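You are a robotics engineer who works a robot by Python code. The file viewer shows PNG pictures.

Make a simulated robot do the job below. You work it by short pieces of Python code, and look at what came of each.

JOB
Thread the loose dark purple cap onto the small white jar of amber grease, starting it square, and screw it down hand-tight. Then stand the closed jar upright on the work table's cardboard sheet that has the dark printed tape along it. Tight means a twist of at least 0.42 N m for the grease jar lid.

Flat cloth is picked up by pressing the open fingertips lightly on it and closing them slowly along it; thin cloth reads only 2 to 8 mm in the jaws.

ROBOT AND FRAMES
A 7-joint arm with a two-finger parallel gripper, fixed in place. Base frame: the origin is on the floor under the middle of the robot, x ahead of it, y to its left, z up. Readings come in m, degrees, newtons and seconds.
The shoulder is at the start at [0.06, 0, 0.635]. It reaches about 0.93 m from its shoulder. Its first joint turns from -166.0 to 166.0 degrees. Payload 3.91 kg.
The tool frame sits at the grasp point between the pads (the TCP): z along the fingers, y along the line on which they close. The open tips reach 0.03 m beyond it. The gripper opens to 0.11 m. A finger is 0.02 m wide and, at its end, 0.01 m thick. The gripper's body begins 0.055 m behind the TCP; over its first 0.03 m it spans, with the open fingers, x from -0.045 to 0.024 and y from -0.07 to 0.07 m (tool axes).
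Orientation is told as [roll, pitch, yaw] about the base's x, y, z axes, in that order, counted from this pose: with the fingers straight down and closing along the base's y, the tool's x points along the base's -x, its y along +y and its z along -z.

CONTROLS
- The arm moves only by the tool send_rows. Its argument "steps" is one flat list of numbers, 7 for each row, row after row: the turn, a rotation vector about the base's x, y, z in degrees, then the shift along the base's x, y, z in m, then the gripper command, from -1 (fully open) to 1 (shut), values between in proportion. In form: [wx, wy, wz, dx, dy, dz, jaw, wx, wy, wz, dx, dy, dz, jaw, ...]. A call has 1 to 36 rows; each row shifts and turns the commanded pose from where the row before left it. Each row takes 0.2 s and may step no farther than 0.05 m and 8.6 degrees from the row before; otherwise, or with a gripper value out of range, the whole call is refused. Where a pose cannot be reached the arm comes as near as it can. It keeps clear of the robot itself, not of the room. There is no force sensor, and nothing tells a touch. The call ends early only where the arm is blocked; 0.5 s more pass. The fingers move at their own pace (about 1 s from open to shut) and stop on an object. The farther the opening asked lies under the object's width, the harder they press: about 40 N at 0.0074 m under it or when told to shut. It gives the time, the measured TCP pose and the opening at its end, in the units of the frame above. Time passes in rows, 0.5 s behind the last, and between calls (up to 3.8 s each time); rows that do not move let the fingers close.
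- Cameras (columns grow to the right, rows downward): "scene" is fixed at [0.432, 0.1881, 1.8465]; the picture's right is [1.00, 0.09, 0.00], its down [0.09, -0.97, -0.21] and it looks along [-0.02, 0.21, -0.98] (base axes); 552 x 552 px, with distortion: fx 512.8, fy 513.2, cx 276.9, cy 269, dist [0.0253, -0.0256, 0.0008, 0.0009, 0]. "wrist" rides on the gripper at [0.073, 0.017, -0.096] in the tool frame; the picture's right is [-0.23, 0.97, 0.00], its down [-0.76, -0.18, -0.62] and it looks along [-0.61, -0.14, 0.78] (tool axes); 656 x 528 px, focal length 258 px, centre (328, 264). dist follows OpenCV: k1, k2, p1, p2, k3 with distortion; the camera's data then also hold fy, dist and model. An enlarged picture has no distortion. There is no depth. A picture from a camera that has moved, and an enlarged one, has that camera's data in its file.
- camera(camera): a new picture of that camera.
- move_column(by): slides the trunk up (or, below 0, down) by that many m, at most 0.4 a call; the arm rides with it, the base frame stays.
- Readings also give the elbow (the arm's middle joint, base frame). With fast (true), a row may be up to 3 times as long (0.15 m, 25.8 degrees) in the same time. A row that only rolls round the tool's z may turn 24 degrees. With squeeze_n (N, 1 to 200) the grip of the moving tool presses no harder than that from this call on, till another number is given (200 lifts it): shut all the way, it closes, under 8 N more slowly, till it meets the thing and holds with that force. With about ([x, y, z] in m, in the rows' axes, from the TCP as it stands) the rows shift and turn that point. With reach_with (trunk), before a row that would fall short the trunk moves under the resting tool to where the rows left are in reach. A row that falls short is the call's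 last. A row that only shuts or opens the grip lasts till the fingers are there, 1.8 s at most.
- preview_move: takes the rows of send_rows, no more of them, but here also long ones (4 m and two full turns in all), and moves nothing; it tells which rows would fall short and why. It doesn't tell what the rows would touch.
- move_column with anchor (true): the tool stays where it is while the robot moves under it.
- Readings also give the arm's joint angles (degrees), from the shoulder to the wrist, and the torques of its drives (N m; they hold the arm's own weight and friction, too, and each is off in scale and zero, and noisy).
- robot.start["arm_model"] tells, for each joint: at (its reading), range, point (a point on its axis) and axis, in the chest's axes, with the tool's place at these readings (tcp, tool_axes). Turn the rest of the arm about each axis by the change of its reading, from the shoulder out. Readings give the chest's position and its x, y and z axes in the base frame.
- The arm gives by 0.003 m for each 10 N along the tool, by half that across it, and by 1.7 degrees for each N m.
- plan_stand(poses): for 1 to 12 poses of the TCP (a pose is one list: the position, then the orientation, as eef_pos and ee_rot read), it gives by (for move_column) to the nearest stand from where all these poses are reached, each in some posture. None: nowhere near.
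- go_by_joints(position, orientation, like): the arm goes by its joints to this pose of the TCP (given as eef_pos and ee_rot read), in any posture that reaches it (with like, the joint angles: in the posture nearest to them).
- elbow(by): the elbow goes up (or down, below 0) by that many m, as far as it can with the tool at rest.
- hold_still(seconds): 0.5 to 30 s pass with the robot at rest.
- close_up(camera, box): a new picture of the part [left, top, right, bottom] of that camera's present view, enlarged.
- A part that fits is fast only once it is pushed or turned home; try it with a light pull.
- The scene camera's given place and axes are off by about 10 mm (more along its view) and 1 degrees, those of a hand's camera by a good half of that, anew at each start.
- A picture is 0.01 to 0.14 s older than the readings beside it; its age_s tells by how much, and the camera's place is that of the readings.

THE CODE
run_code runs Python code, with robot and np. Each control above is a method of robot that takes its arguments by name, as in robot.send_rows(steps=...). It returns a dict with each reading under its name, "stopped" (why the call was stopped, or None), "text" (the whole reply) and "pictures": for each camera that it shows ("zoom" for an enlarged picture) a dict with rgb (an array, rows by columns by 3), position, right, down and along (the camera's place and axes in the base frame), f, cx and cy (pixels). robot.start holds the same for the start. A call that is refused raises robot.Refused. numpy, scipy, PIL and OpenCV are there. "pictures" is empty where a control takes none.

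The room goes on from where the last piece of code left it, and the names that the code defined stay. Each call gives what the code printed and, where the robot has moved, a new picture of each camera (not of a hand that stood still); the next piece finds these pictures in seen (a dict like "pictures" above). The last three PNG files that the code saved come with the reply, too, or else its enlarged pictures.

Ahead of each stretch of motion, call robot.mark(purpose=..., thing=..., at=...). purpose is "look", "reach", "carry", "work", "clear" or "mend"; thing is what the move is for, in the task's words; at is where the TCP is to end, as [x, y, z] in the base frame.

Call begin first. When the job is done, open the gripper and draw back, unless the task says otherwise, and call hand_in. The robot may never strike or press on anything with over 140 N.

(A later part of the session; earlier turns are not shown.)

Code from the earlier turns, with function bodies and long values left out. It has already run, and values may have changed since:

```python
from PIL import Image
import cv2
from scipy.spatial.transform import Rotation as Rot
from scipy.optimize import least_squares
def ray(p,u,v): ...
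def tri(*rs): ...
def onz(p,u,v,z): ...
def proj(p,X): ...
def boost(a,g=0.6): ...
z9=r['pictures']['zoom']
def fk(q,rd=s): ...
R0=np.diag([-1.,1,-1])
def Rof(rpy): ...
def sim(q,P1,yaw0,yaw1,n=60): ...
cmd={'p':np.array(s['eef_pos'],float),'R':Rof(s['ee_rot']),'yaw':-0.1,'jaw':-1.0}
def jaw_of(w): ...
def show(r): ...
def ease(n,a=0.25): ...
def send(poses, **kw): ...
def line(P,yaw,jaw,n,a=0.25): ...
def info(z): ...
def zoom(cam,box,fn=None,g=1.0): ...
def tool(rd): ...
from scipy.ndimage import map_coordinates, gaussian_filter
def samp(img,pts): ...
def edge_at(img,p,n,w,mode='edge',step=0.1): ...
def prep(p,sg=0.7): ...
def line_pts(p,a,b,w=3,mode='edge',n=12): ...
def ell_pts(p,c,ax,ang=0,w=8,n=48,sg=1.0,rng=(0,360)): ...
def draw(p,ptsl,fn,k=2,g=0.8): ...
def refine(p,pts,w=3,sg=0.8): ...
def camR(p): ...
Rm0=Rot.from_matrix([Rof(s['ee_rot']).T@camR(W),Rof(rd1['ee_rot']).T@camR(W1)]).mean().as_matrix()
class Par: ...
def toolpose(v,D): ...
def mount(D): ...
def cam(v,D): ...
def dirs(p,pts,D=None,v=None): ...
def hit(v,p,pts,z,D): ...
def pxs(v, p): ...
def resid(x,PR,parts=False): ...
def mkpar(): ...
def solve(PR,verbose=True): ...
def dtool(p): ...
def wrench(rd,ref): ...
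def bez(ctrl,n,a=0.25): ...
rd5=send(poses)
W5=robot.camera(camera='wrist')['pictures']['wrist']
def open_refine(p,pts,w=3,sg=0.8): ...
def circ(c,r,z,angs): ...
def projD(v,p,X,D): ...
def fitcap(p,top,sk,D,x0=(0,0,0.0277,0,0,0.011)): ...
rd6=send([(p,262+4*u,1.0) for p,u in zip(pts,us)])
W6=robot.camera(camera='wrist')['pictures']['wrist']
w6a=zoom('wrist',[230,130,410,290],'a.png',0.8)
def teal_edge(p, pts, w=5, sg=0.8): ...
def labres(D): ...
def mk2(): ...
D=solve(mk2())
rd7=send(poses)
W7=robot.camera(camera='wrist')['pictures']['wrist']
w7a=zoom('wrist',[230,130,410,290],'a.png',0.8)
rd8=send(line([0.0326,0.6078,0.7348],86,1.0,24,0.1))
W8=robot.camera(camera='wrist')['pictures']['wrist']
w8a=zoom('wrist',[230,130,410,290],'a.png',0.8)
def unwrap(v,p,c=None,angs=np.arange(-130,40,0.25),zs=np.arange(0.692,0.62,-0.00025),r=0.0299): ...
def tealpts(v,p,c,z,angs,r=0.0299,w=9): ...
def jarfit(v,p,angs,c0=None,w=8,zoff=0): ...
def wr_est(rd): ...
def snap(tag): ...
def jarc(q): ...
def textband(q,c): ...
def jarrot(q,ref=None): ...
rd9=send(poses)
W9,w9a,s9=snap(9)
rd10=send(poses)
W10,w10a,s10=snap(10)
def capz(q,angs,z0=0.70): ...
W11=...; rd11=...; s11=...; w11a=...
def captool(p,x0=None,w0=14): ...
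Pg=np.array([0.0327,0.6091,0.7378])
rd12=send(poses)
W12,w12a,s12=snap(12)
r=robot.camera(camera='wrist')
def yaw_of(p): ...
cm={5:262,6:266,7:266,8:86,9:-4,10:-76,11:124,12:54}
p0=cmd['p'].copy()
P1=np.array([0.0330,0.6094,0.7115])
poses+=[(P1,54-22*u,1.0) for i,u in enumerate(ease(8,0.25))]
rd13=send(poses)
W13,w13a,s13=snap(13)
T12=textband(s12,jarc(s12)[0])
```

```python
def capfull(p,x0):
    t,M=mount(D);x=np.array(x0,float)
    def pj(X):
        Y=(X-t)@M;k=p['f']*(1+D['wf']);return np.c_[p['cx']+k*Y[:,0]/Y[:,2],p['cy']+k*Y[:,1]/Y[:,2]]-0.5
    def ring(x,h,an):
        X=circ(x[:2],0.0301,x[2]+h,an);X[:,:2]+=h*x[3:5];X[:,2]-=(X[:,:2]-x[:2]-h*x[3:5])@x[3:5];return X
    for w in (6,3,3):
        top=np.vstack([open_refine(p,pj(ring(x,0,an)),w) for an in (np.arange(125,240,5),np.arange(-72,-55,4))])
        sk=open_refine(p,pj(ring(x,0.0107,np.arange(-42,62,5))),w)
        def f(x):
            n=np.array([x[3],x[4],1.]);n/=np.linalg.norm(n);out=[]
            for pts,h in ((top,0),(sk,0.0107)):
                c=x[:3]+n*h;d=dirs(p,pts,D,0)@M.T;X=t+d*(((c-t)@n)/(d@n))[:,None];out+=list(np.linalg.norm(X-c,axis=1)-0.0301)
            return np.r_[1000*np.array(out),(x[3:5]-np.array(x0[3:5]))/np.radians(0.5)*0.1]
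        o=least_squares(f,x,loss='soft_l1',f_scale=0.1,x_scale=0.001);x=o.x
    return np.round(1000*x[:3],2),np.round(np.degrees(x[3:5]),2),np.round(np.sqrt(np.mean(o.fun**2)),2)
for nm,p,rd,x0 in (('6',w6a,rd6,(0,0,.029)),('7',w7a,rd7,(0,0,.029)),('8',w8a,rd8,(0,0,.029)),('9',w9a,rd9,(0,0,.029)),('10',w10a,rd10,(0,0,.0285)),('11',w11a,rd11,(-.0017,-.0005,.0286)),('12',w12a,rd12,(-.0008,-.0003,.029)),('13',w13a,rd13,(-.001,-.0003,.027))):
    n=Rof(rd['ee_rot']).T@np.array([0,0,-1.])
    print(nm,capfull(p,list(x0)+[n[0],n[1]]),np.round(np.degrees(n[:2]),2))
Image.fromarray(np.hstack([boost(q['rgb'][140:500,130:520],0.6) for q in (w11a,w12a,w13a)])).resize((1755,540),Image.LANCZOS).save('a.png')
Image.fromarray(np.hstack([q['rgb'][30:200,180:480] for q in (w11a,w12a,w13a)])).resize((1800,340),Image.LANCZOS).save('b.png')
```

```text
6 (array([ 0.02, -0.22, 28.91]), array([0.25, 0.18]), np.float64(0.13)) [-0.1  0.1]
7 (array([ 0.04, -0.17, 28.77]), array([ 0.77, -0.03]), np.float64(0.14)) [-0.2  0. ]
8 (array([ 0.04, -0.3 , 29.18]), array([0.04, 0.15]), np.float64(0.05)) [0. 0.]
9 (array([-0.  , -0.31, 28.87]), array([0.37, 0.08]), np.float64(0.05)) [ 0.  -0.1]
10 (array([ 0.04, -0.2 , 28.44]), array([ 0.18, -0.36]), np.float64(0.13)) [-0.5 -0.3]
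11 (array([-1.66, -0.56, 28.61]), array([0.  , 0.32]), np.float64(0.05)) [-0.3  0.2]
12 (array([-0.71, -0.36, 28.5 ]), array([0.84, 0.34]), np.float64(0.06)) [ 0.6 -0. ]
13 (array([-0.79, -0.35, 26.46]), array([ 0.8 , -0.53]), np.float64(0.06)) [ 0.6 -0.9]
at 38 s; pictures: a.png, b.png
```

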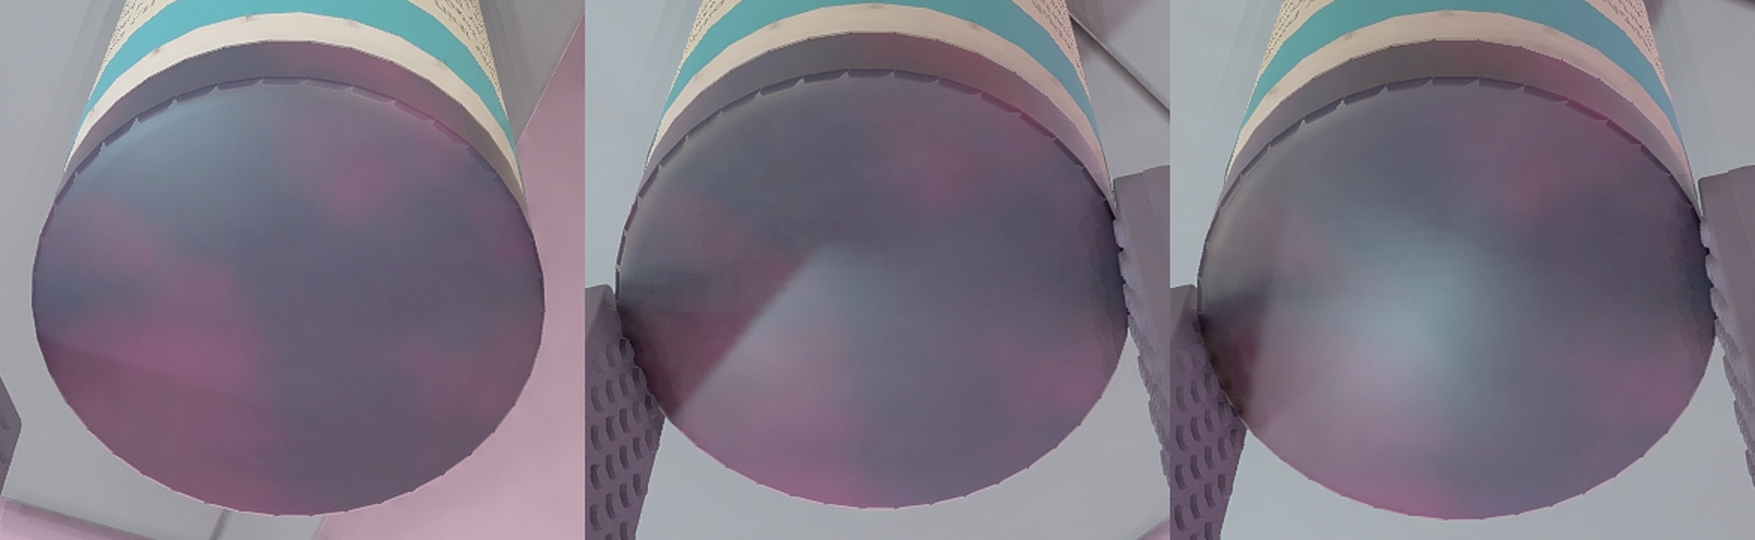

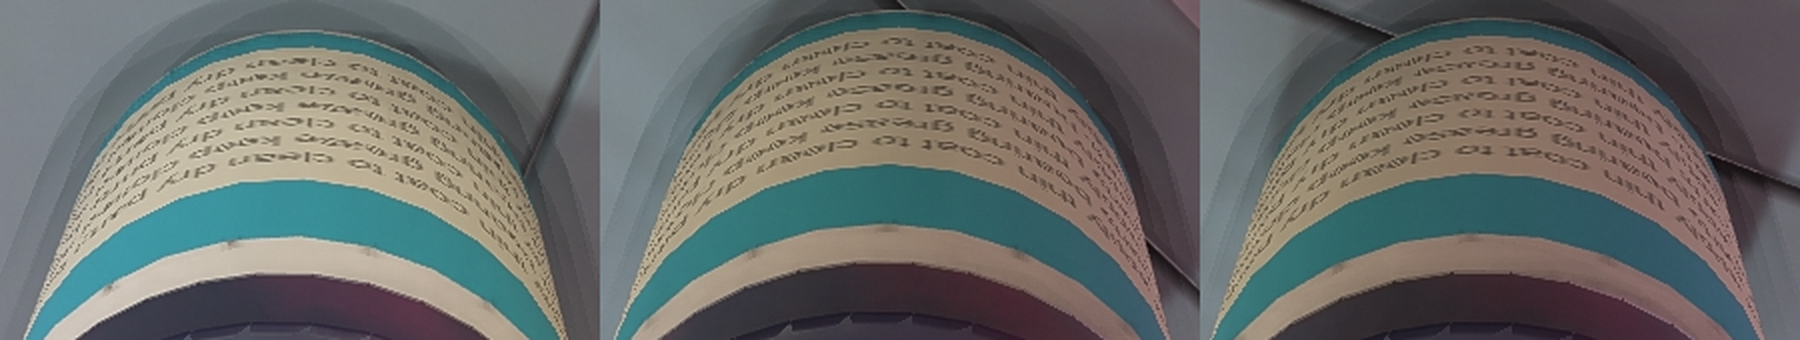

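```python
def toolproj(p,X):
    t,M=mount(D);Y=(X-t)@M;k=p['f']*(1+D['wf']);return np.c_[p['cx']+k*Y[:,0]/Y[:,2],p['cy']+k*Y[:,1]/Y[:,2]]-0.5
def capframe(fit):
    c=fit[0]/1000;n=np.r_[np.radians(fit[1]),1.];n/=np.linalg.norm(n);ex=np.array([1.,0,0]);ex-=n*(ex@n);ex/=np.linalg.norm(ex);return c,np.array([ex,np.cross(n,ex),n])
def unw_tool(p,fit,rs,hs,angs):
    c,B=capframe(fit);A=np.radians(angs)[None,:]
    L=np.stack([rs[:,None]*np.cos(A),rs[:,None]*np.sin(A),hs[:,None]+0*A],-1).reshape(-1,3)
    return samp(p['rgb'].astype(float),toolproj(p,c+L@B)).reshape(len(rs),len(angs),3)
angs=np.arange(-35,65,0.1)
def strips(p,fit):
    hs=np.linspace(0.075,0.016,150);lab=unw_tool(p,fit,np.full(150,0.0299),hs,angs)
    rs=np.linspace(0.0312,0.0275,50);bev=unw_tool(p,fit,rs,np.zeros(50),angs)
    return lab,bev
FITS={}
for nm,p,rd,x0 in ((11,w11a,rd11,(-.0017,-.0005,.0286)),(12,w12a,rd12,(-.0008,-.0003,.029)),(13,w13a,rd13,(-.001,-.0003,.027))):
    n=Rof(rd['ee_rot']).T@np.array([0,0,-1.]);FITS[nm]=capfull(p,list(x0)+[n[0],n[1]])
ST={11:strips(w11a,FITS[11]),12:strips(w12a,FITS[12]),13:strips(w13a,FITS[13])}
Image.fromarray(np.vstack([np.vstack([ST[k][0],np.clip(ST[k][1]*2.2,0,255)]) for k in ST]).astype(np.uint8)).resize((1500,900),Image.LANCZOS).save('a.png')
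def shift(a,b,rows,lim):
    f=lambda u:(u.mean(2)-gaussian_filter(u.mean(2),(3,12))).astype(np.float32)
    A=f(a);B=f(b);t=B[rows[0]:rows[1],300:700]
    m=cv2.matchTemplate(A[max(0,rows[0]-6):rows[1]+6,300-lim:700+lim],t,cv2.TM_CCOEFF_NORMED);iy,ix=np.unravel_index(m.argmax(),m.shape);return round((lim-ix)*0.1,1),round(float(m.max()),2)
for a,b in ((11,12),(12,13)): print(a,b,'label',shift(ST[a][0],ST[b][0],(10,95),200),'cap',shift(ST[a][1],ST[b][1],(10,40),44))
```

```text
11 12 label (np.float64(-13.8), 0.64) cap (np.float64(0.3), 0.8)
12 13 label (np.float64(-1.9), 0.72) cap (np.float64(-0.1), 0.88)
at 38 s; pictures: a.png
```

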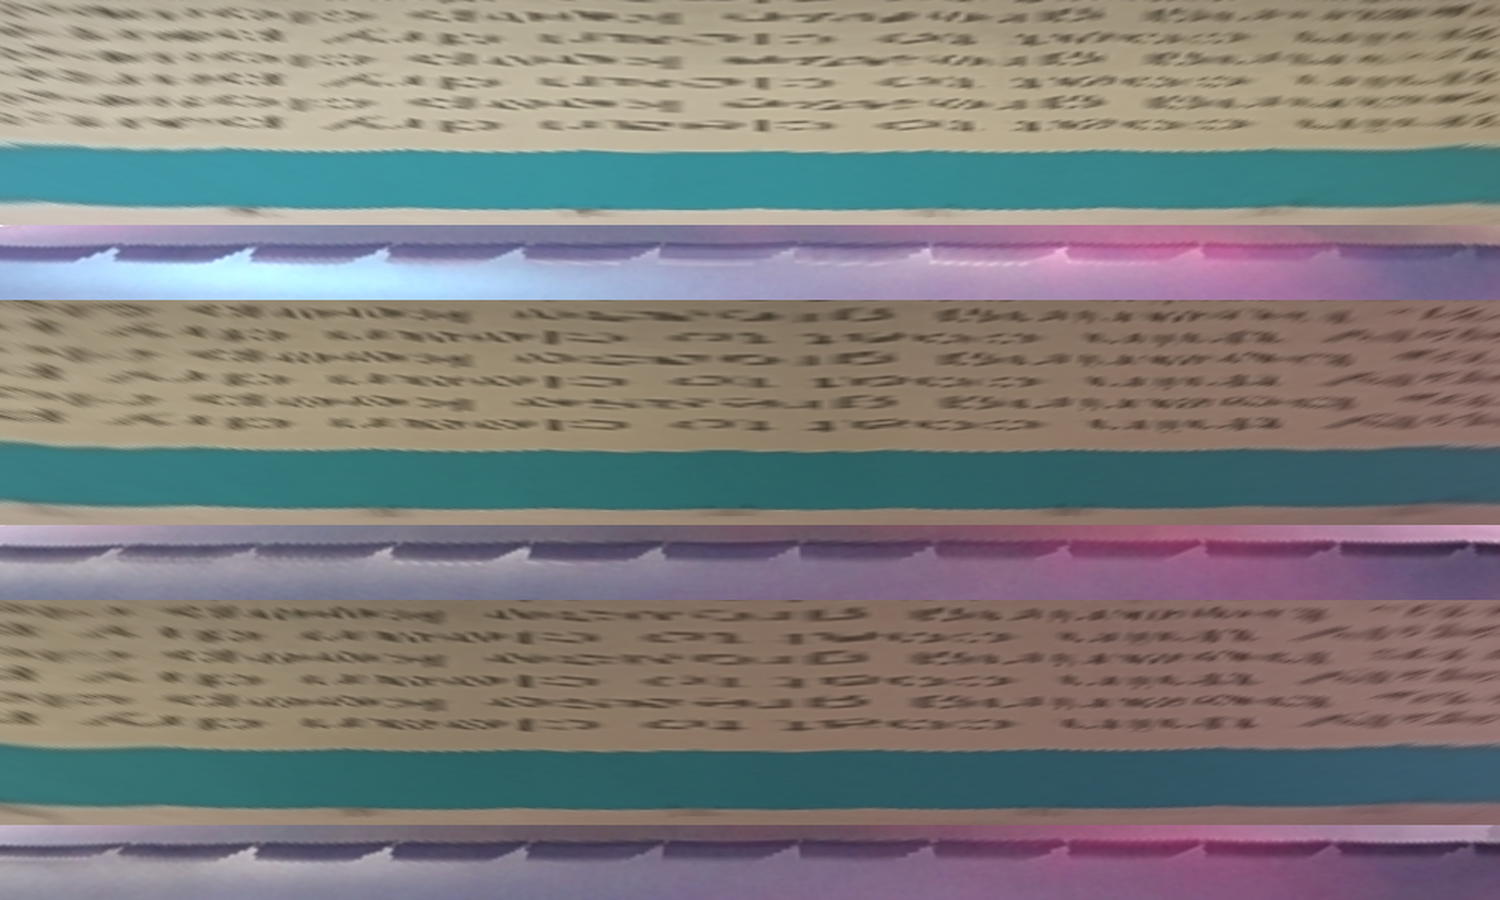

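```python
robot.mark(purpose='reach',thing='top of the dark purple cap (to press the jar down for the last twist)',at=[0.0326,0.6084,0.742])
p0=cmd['p'].copy();Pn=np.array([0.0324,0.6078,0.7352]);Ph=np.array([0.0326,0.6084,0.7475])
poses=[(p0+(Pn-p0)*u,32+0.6*u,1.0) for u in (0.3,0.6,0.85,1.0)]+[(Pn,32.6,jaw_of(0.069))]
us=ease(10,0.15)
for i,u in enumerate(us):
    w=0.069 if i<4 else 0.069-(0.069-0.040)*min(1,(i-3)/4)
    poses.append((Pn+(Ph-Pn)*min(1,(i+1)/2),32.6+(98-32.6)*u,jaw_of(w)))
rd14=send(poses);print(rd14['text'])
W14,w14a,s14=snap(14)
T13=textband(s13,jarc(s13)[0])
print('jar turned',jarrot(s14,T13))
```

```text
clock 41.5
  eef_pos [0.0326, 0.6079, 0.7486]
  ee_rot [-0.1, 0.0, 98.3]
  width 0.0396
  joint angles [-85.0, 38.4, 16.3, 50.6, -10.2, 91.9, -0.7]
  joint torques [1.23, -23.0, 1.85, -8.53, 0.06, -0.03, 0.09]
  stopped None
  cmd [0.0326 0.6084 0.7475] 98.0  meas-cmd mm [ 0.  -0.5  1.1] rot err [ 0.01 -0.1   0.3 ]
clock: 41.5
eef_pos: [0.0326, 0.6079, 0.7486]
ee_rot: [-0.1, 0.0, 98.3]
width: 0.0396
joint angles: [-85.0, 38.4, 16.3, 50.6, -10.2, 91.9, -0.7]
joint torques: [1.23, -23.0, 1.85, -8.53, 0.06, -0.03, 0.09]
elbow: [0.0723, 0.262, 0.9041]
joints allow a turn about the tool's z of: [180.0, -180.0]
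trunk travel left (down, up): [-0.19, 0.0]
chest position: [-0.0007, 0.0023, 0.6343]
chest axes: [[1.0, 0.0, 0.0005], [0.0, 1.0, -0.0046], [-0.0005, 0.0046, 1.0]]
derived [0.0332 0.6083 0.748 ]
jar turned (np.float64(-0.75), 0.94, array([0., 1.]))
at 41 s; pictures: scene, wrist, a.png, b.png
```

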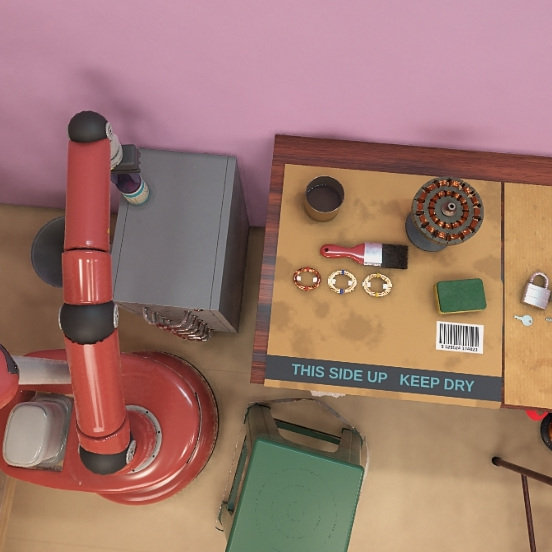

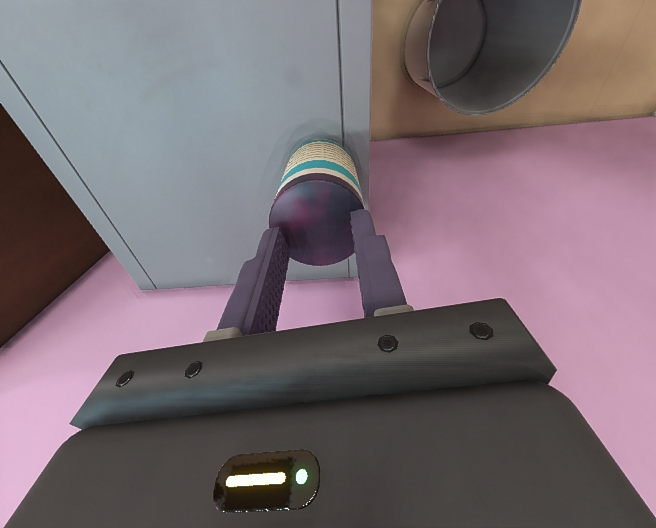

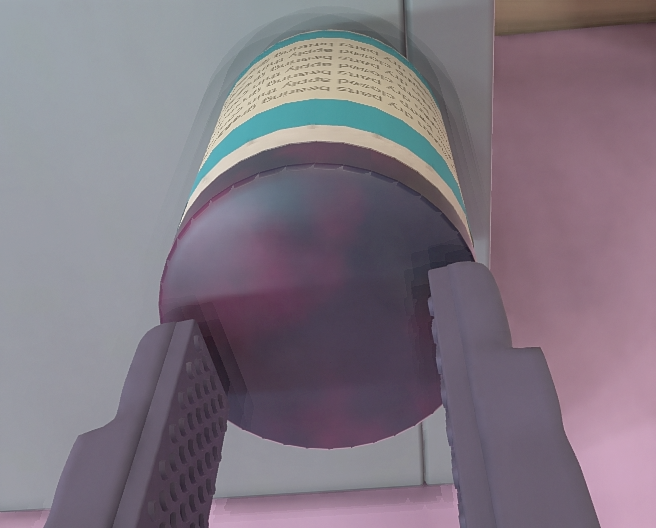

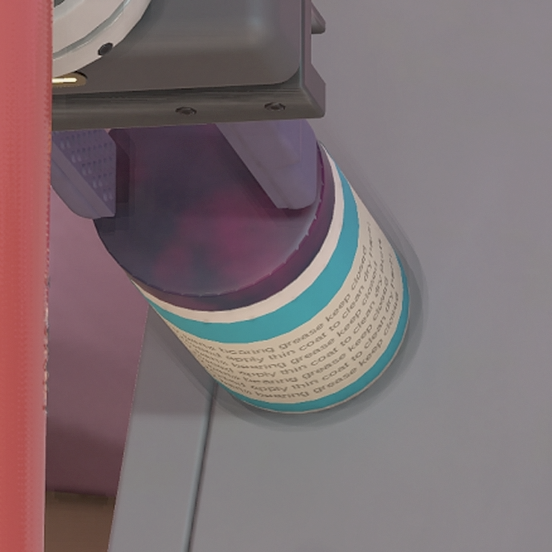

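```python
def capfull(p,x0,arcs=(np.arange(148,212,4),np.arange(-66,-50,4)),w0=6):
    x=np.array(x0,float);t,M=mount(D)
    def ring(x,h,an):
        X=circ(x[:2],0.0301,x[2]+h,an);X[:,:2]+=h*x[3:5];X[:,2]-=(X[:,:2]-x[:2]-h*x[3:5])@x[3:5];return X
    for w in (w0,3,3):
        top=np.vstack([open_refine(p,toolproj(p,ring(x,0,an)),w) for an in arcs])
        sk=open_refine(p,toolproj(p,ring(x,0.0107,np.arange(-42,62,5))),w)
        def f(x):
            n=np.array([x[3],x[4],1.]);n/=np.linalg.norm(n);out=[]
            for pts,h in ((top,0),(sk,0.0107)):
                c=x[:3]+n*h;d=dirs(p,pts,D,0)@M.T;X=t+d*(((c-t)@n)/(d@n))[:,None];out+=list(np.linalg.norm(X-c,axis=1)-0.0301)
            return np.r_[1000*np.array(out),(x[3:5]-np.array(x0[3:5]))/np.radians(0.3)*0.15]
        o=least_squares(f,x,loss='soft_l1',f_scale=0.1,x_scale=0.001);x=o.x
    return np.round(1000*x[:3],2),np.round(np.degrees(x[3:5]),2),np.round(np.sqrt(np.mean(o.fun**2)),2)
FITS[14]=capfull(w14a,[-0.0008,0,0.0385,0,0]);print(FITS[14],Rof(rd14['ee_rot'])@FITS[14][0])
ST[14]=strips(w14a,FITS[14])
def phase(st):
    lab,bev=st
    g=bev.mean(2)[12:26].mean(0);g=g-gaussian_filter(g,45)
    ph=np.angle(np.sum((g*np.exp(2j*np.pi*angs/9))[100:900]))/(2*np.pi)*9
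    return round(ph,2)
print({k:phase(v) for k,v in ST.items()})
Image.fromarray(np.vstack([np.vstack([ST[k][0],np.clip(ST[k][1]*2.2,0,255)]) for k in (13,14)]).astype(np.uint8)).resize((1500,600),Image.LANCZOS).save('a.png')
```

```text
(array([-0.88, -0.71, 38.75]), array([0.09, 0.03]), np.float64(0.05)) [  0.6425   0.983  -38.7487]
{11: np.float64(-0.57), 12: np.float64(-0.38), 13: np.float64(-0.54), 14: np.float64(2.25)}
at 41 s; pictures: a.png
```

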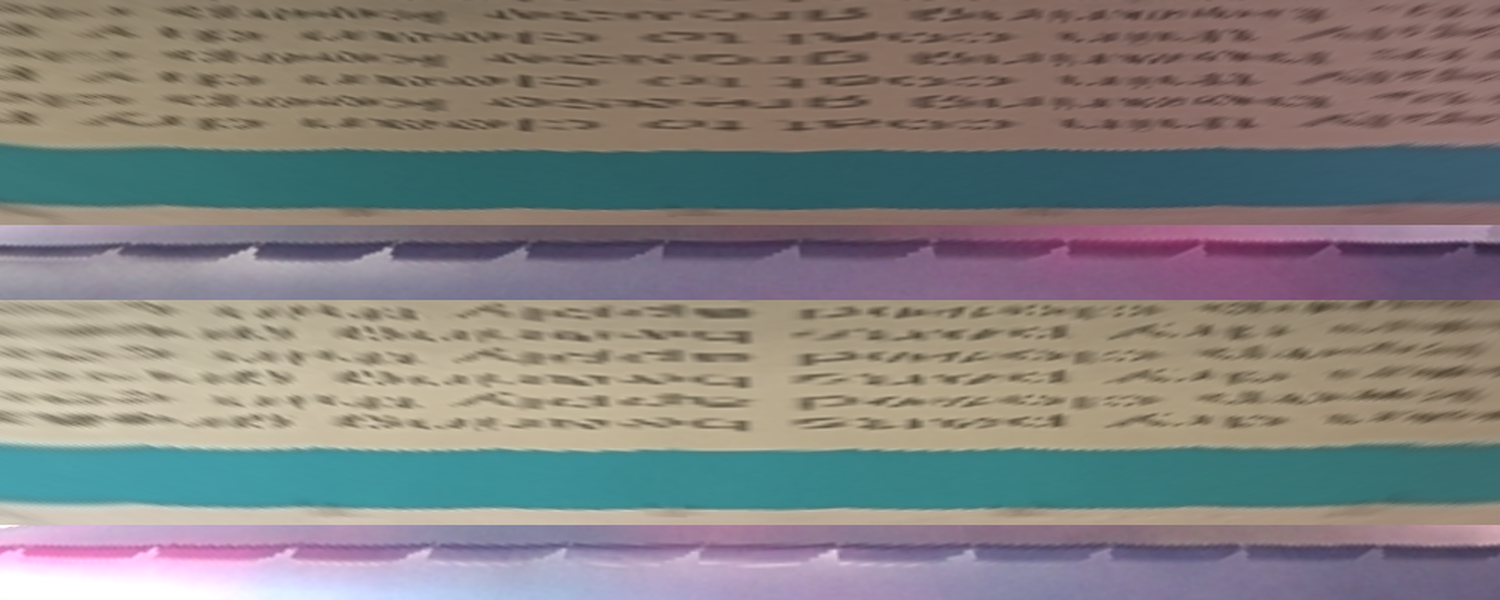

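```python
robot.mark(purpose='work',thing='dark purple cap on the grease jar (last twist to tight)',at=[0.0332,0.6094,0.741])
j=jaw_of(0.040);Pc=np.array([0.0332,0.6094,0.741]);PL=np.array([0.0332,0.6116,0.7065])
poses=[(np.array([0.0331,0.6092,0.7435]),98,j),(Pc,98,j)]
poses+=[(Pc+(PL-Pc)*u,98,j,-0.7*u,0) for u in ease(8,0.2)]
poses+=[(PL,98-14*u,j,-0.7,0) for u in ease(7,0.25)]
rd15=send(poses);print(rd15['text'])
W15,w15a,s15=snap(15)
print('jar turned',jarrot(s15,T13),yaw_of(W15))
```

```text
clock 44.4
  eef_pos [0.0327, 0.6096, 0.7415]
  ee_rot [0.0, -0.9, 98.0]
  width 0.0396
  joint angles [-85.9, 38.1, 13.9, 51.7, -8.5, 89.9, -1.2]
  joint torques [1.15, -20.04, 1.7, -5.42, 0.32, 0.08, 0.1]
  stopped stopped in row 12: the arm was blocked; the commanded pose is now the measured one
  cmd [0.0332 0.6116 0.7065] 84.0  meas-cmd mm [-0.5 -2.  35. ] rot err [ 1.6  0.1 14. ]
clock: 44.4
eef_pos: [0.0327, 0.6096, 0.7415]
ee_rot: [0.0, -0.9, 98.0]
width: 0.0396
joint angles: [-85.9, 38.1, 13.9, 51.7, -8.5, 89.9, -1.2]
joint torques: [1.15, -20.04, 1.7, -5.42, 0.32, 0.08, 0.1]
elbow: [0.0684, 0.2581, 0.9057]
joints allow a turn about the tool's z of: [180.0, -180.0]
trunk travel left (down, up): [-0.19, 0.0]
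chest position: [-0.0006, 0.003, 0.6339]
chest axes: [[1.0, 0.0, 0.0005], [0.0, 1.0, -0.0041], [-0.0005, 0.0041, 1.0]]
stopped in row 12: the arm was blocked; the commanded pose is now the measured one
derived [0.0335 0.6122 0.7431]
jar turned (np.float64(-0.75), 0.95, array([0.5, 0.4])) [ 0.0266 -0.8305 97.918 ]
at 44 s; pictures: scene, wrist, a.png, b.png
```

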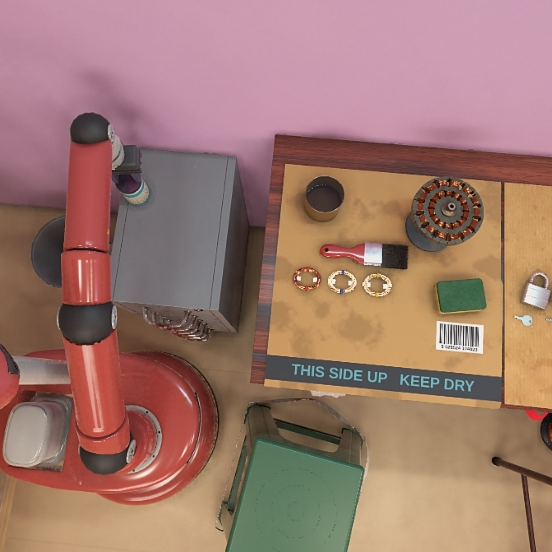

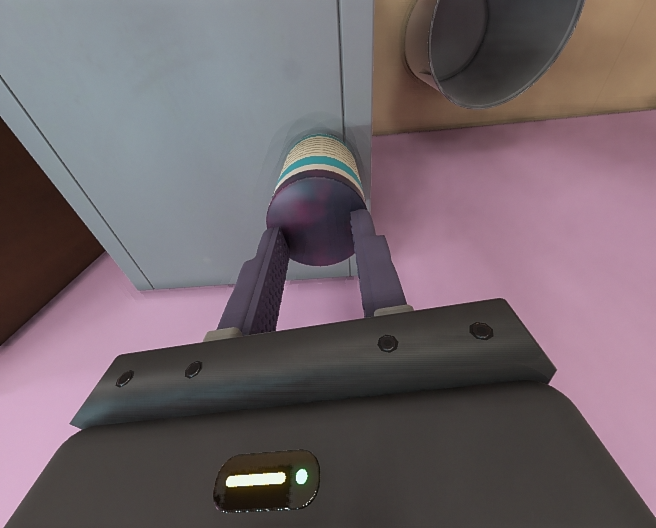

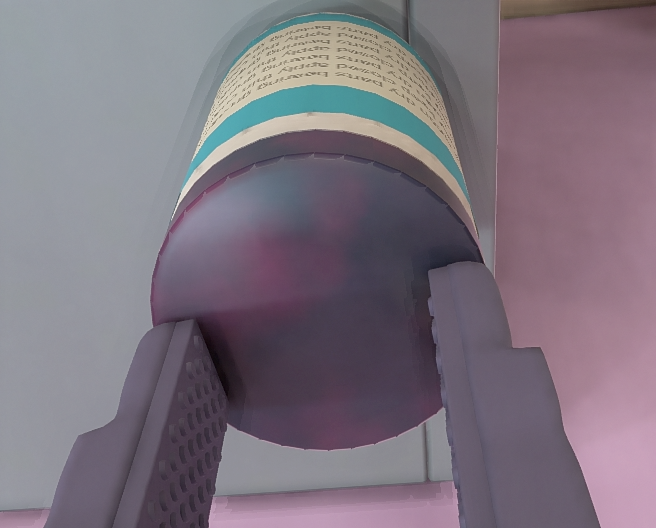

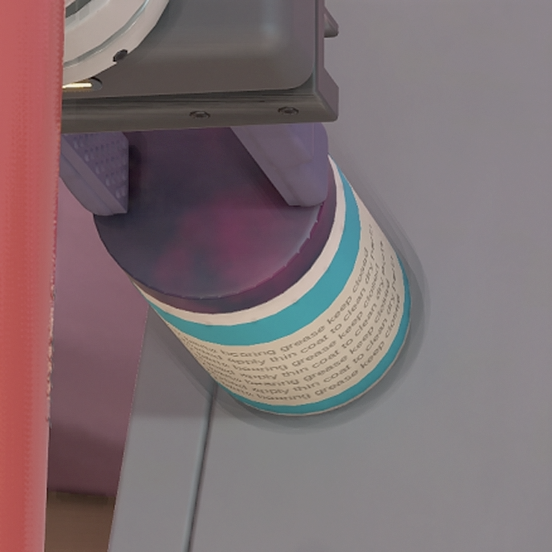

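```python
n=Rof(rd15['ee_rot']).T@np.array([0,0,-1.])
FITS[15]=capfull(w15a,[0.003,-0.0005,0.0325,n[0],n[1]],w0=8);print(FITS[15],Rof(rd15['ee_rot'])@FITS[15][0],np.degrees(n[:2]))
ST[15]=strips(w15a,FITS[15])
print('label',shift(ST[14][0],ST[15][0],(10,95),200),'cap',shift(ST[14][1],ST[15][1],(10,40),44),phase(ST[15]))
print(jarfit('s',s15,np.arange(-95,-15,5)))
draw(w15a,[toolproj(w15a,circ(FITS[15][0][:2]/1000,0.0301,FITS[15][0][2]/1000,np.arange(0,360,10)))+0.5],'a.png',2,0.6);
```

```text
(array([ 2.87,  0.29, 33.14]), array([ 0.94, -0.  ]), np.float64(0.04)) [  0.0398  -2.3666 -33.181 ] [0.9 0. ]
label (np.float64(-0.3), 0.72) cap (np.float64(0.1), 0.89) 2.33
[[0.43 0.4  0.05]
 [0.49 0.34 0.05]
 [0.58 0.4  0.05]]
at 44 s; pictures: a.png
```

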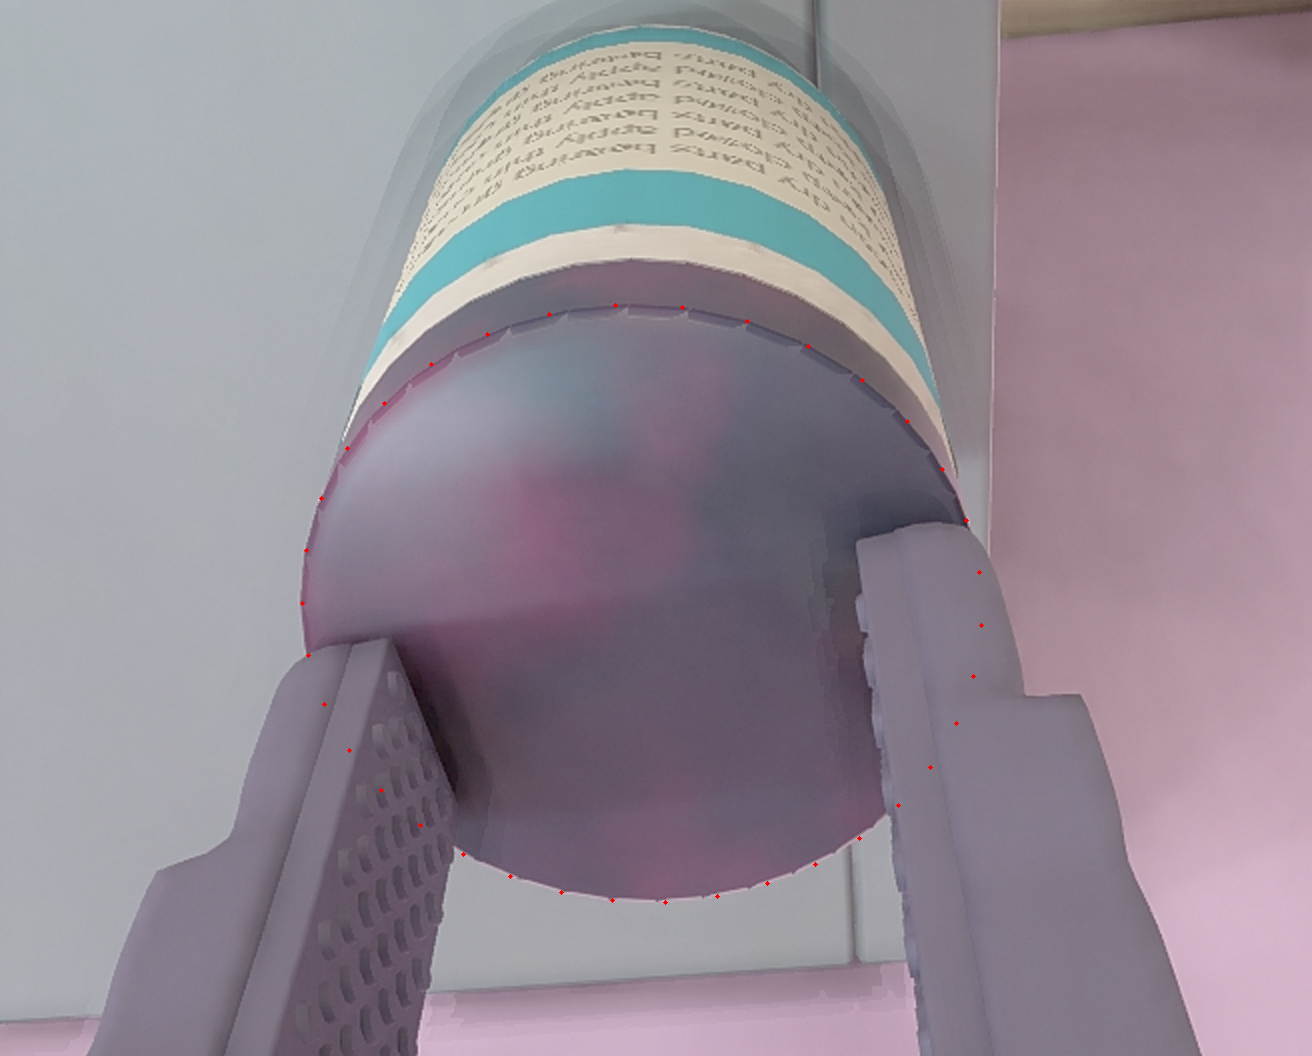

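```python
cmd.update(p=np.array(rd15['eef_pos'],float),R=Rot.from_euler('x',0.9,degrees=True).as_matrix()@Rof([0,0,98]),yaw=98)
robot.mark(purpose='work',thing='dark purple cap on the grease jar (last twist to tight)',at=[0.0327,0.6096,0.7415])
p0=cmd['p'].copy();dz=[5,11,17,21,24.5,27.5,30.5,32.5];tw=[0,0,0.5,2,4.5,7,9.5,12]
poses=[(p0+np.array([0,0.0018*d/32.5,-d/1000]),98-t,j,0.9-1.9*d/32.5,0) for d,t in zip(dz,tw)]
rd16=send(poses);print(rd16['text'])
W16,w16a,s16=snap(16)
print('jar turned',jarrot(s16,T13),yaw_of(W16))
n=Rof(rd16['ee_rot']).T@np.array([0,0,-1.])
FITS[16]=capfull(w16a,[0.003,0.0003,0.033,n[0],n[1]],w0=8);print(FITS[16],np.degrees(n[:2]))
ST[16]=strips(w16a,FITS[16])
print('label',shift(ST[15][0],ST[16][0],(10,95),200),'cap',shift(ST[15][1],ST[16][1],(10,40),44),phase(ST[16]))
Image.fromarray(np.vstack([np.vstack([ST[k][0],np.clip(ST[k][1]*2.2,0,255)]) for k in (14,15,16)]).astype(np.uint8)).resize((1500,900),Image.LANCZOS).save('c.png')
```

```text
clock 46.4
  eef_pos [0.0339, 0.6086, 0.7423]
  ee_rot [-0.1, -0.2, 86.8]
  width 0.0396
  joint angles [-87.1, 39.6, 11.8, 49.7, -7.5, 91.2, 9.2]
  joint torques [-0.42, 19.05, -0.41, 16.8, 0.65, -0.33, 0.42]
  stopped None
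  cmd [0.0327 0.6114 0.709 ] 86  meas-cmd mm [ 1.2 -2.8 33.3] rot err [ 1.19 -0.11  0.8 ]
clock: 46.4
eef_pos: [0.0339, 0.6086, 0.7423]
ee_rot: [-0.1, -0.2, 86.8]
width: 0.0396
joint angles: [-87.1, 39.6, 11.8, 49.7, -7.5, 91.2, 9.2]
joint torques: [-0.42, 19.05, -0.41, 16.8, 0.65, -0.33, 0.42]
elbow: [0.0679, 0.2671, 0.8994]
joints allow a turn about the tool's z of: [170.0, -200.0]
trunk travel left (down, up): [-0.19, 0.0]
chest position: [-0.0006, -0.0018, 0.635]
chest axes: [[1.0, -0.0001, 0.0006], [0.0001, 1.0, 0.0028], [-0.0006, -0.0028, 1.0]]
derived [0.0343 0.6114 0.7425]
jar turned (np.float64(-9.0), 0.95, array([ 0.3, -1.2])) [-0.0295 -0.2084 86.6748]
(array([ 2.81,  0.24, 32.98]), array([0.29, 0.1 ]), np.float64(0.05)) [0.2 0.1]
label (np.float64(-2.7), 0.7) cap (np.float64(0.1), 0.86) 2.34
at 46 s; pictures: scene, wrist, a.png, b.png, c.png
```

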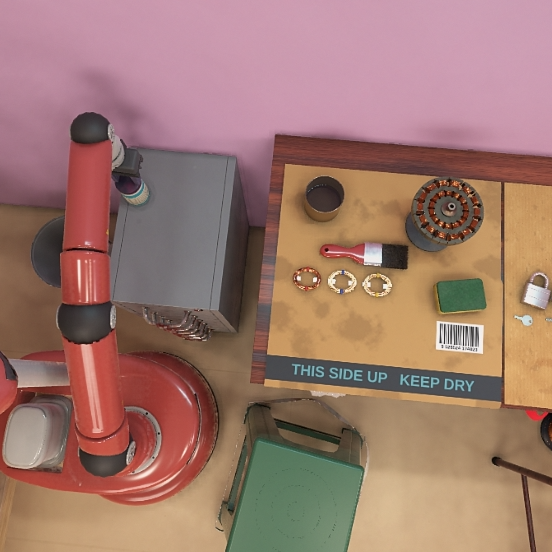

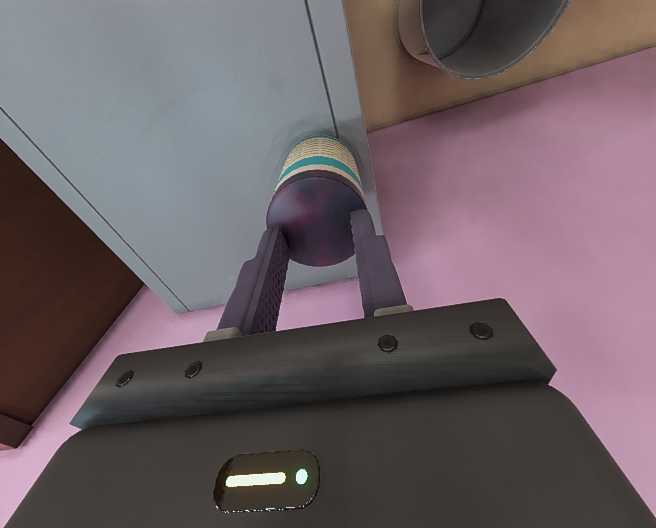

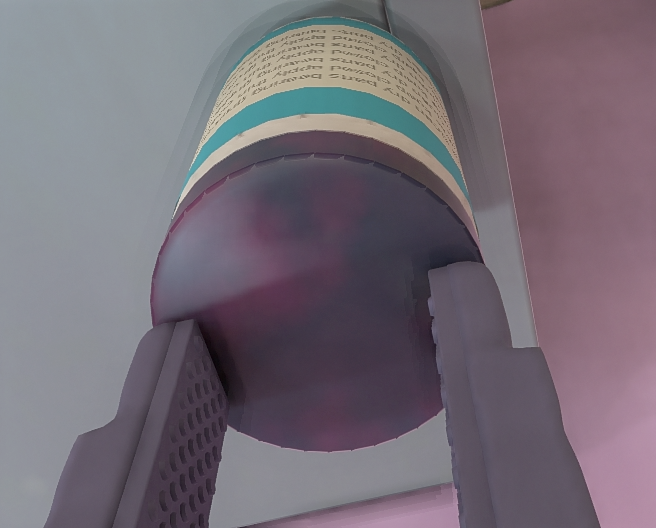

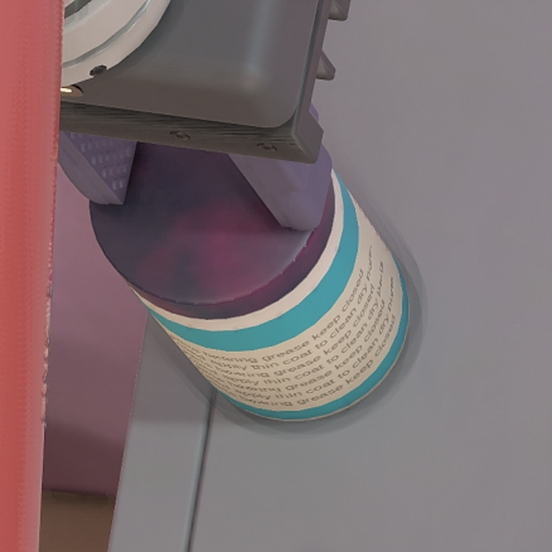

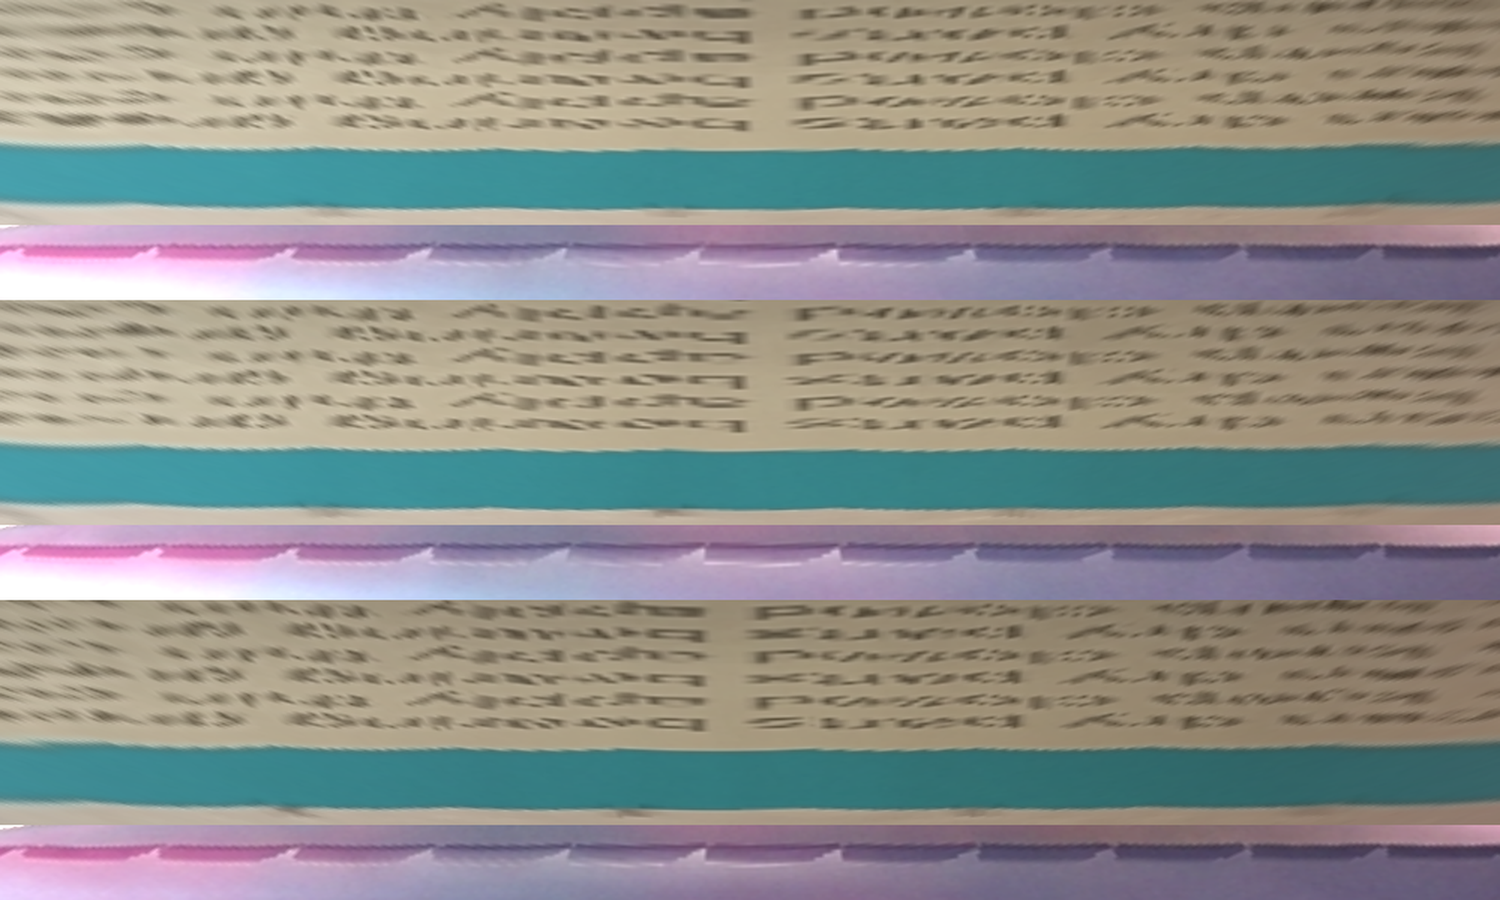

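```python
p0=cmd['p'].copy()
poses=[(p0+np.array([0,0.0005,-0.006]),83,j,-1.2,0),(p0+np.array([0,0.0008,-0.010]),79,j,-1.35,0)]
rd17=send(poses);print(rd17['text'])
W17,w17a,s17=snap(17)
print('jar turned',jarrot(s17,T13),yaw_of(W17))
n=Rof(rd17['ee_rot']).T@np.array([0,0,-1.])
FITS[17]=capfull(w17a,[0.003,0.0003,0.033,n[0],n[1]],w0=8);print(FITS[17],np.degrees(n[:2]))
ST[17]=strips(w17a,FITS[17])
print('label',shift(ST[16][0],ST[17][0],(10,95),200),'cap',shift(ST[16][1],ST[17][1],(10,40),44),phase(ST[17]))
Image.fromarray(np.vstack([np.vstack([ST[k][0],np.clip(ST[k][1]*2.2,0,255)]) for k in (15,16,17)]).astype(np.uint8)).resize((1500,900),Image.LANCZOS).save('c.png')
```

```text
clock 47.2
  eef_pos [0.0339, 0.6114, 0.7427]
  ee_rot [0.1, -0.3, 85.9]
  width 0.0396
  joint angles [-87.0, 39.0, 11.8, 49.7, -7.4, 91.3, 10.1]
  joint torques [1.04, -17.47, 1.18, -3.98, 0.4, 0.19, 0.12]
  stopped stopped in row 2: the arm was blocked; the commanded pose is now the measured one
  cmd [0.0327 0.6122 0.699 ] 79  meas-cmd mm [ 1.2 -0.8 43.7] rot err [1.66 0.14 6.9 ]
clock: 47.2
eef_pos: [0.0339, 0.6114, 0.7427]
ee_rot: [0.1, -0.3, 85.9]
width: 0.0396
joint angles: [-87.0, 39.0, 11.8, 49.7, -7.4, 91.3, 10.1]
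joint torques: [1.04, -17.47, 1.18, -3.98, 0.4, 0.19, 0.12]
elbow: [0.0668, 0.2647, 0.8982]
joints allow a turn about the tool's z of: [170.0, -200.0]
trunk travel left (down, up): [-0.19, 0.0]
chest position: [0.0004, 0.0017, 0.6333]
chest axes: [[1.0, 0.0001, 0.0004], [-0.0001, 1.0, -0.0038], [-0.0004, 0.0038, 1.0]]
stopped in row 2: the arm was blocked; the commanded pose is now the measured one
derived [0.0346 0.615  0.742 ]
jar turned (np.float64(-8.75), 0.95, array([ 0.4, -0.8])) [ 0.1593 -0.2849 85.6486]
(array([ 3.88, -0.68, 30.27]), array([6.58, 6.11]), np.float64(0.71)) [ 0.3 -0.1]
label (np.float64(4.8), 0.05) cap (np.float64(3.7), 0.06) 2.14
at 47 s; pictures: scene, wrist, a.png, b.png, c.png
```

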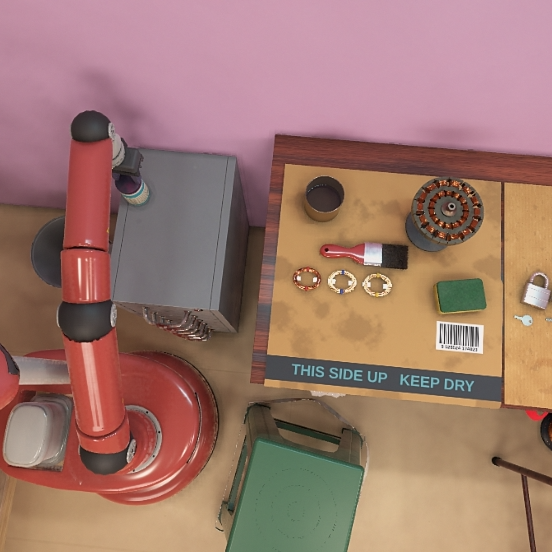

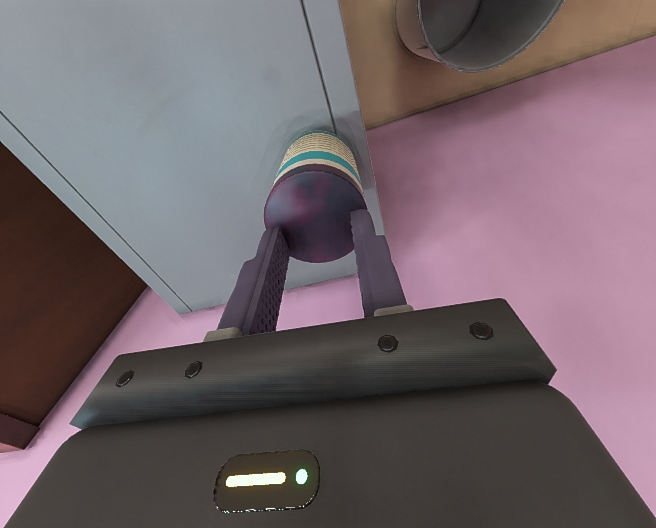

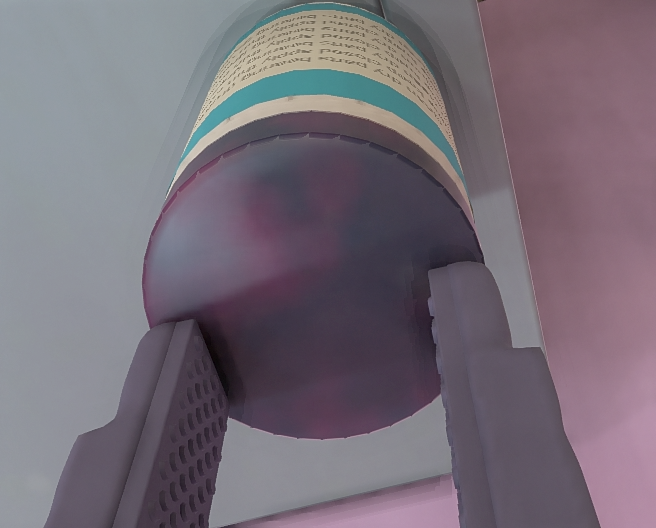

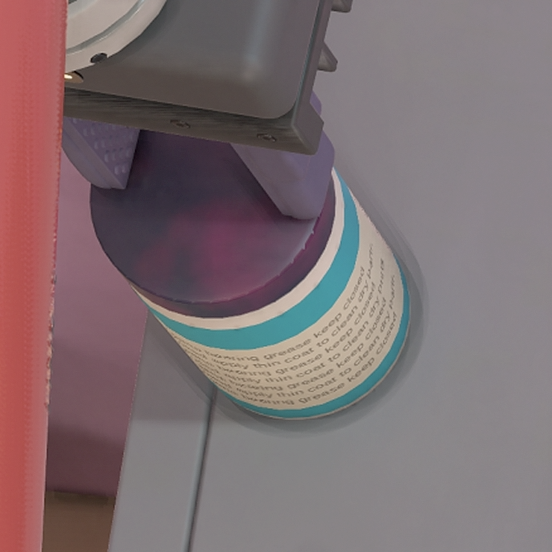

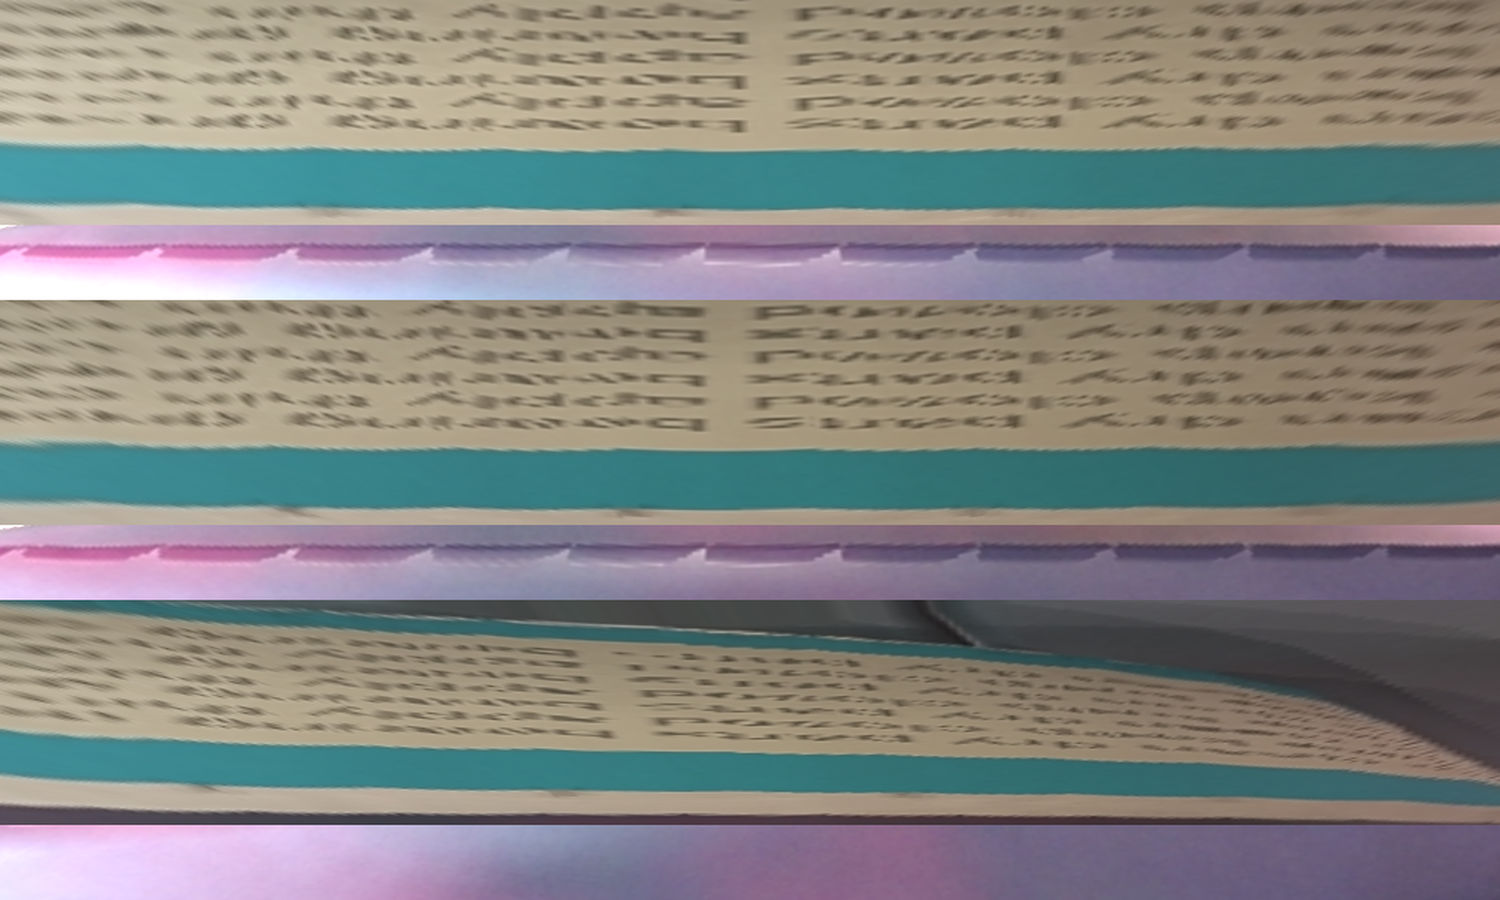

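```python
cmd.update(p=np.array(rd17['eef_pos'],float),R=Rof(rd17['ee_rot']),yaw=85.9)
FITS[17]=capfull(w17a,[0.0062,0.0002,0.033,n[0],n[1]],w0=8);print(FITS[17],np.degrees(n[:2]))
ST[17]=strips(w17a,FITS[17])
def shift2(a,b,rows,lim):
    f=lambda u:(u.mean(2)-gaussian_filter(u.mean(2),(3,12))).astype(np.float32)
    A=f(a);B=f(b);t=B[rows[0]:rows[1],250:750]
    m=cv2.matchTemplate(A[max(0,rows[0]-6):rows[1]+6,250-lim:750+lim],t,cv2.TM_CCOEFF_NORMED);iy,ix=np.unravel_index(m.argmax(),m.shape)
    a_,b_,c_=m[iy,ix-1:ix+2];return round(float(lim-ix-0.5*(a_-c_)/(a_-2*b_+c_))*0.1,2),round(float(m.max()),2)
for a,b in ((14,15),(14,16),(14,17),(16,17)): print(a,b,'label',shift2(ST[a][0],ST[b][0],(30,95),100),'cap',shift2(ST[a][1],ST[b][1],(10,40),44))
Image.fromarray(np.vstack([np.vstack([ST[k][0],np.clip(ST[k][1]*2.2,0,255)]) for k in (15,16,17)]).astype(np.uint8)).resize((1500,900),Image.LANCZOS).save('c.png')
```

```text
(array([ 6.07,  0.  , 33.04]), array([ 0.34, -0.04]), np.float64(0.05)) [ 0.3 -0.1]
14 15 label (-0.3, 0.72) cap (0.15, 0.89)
14 16 label (-2.96, 0.7) cap (0.26, 0.86)
14 17 label (-4.81, 0.7) cap (0.86, 0.84)
16 17 label (-1.84, 0.69) cap (0.58, 0.87)
at 47 s; pictures: c.png
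```

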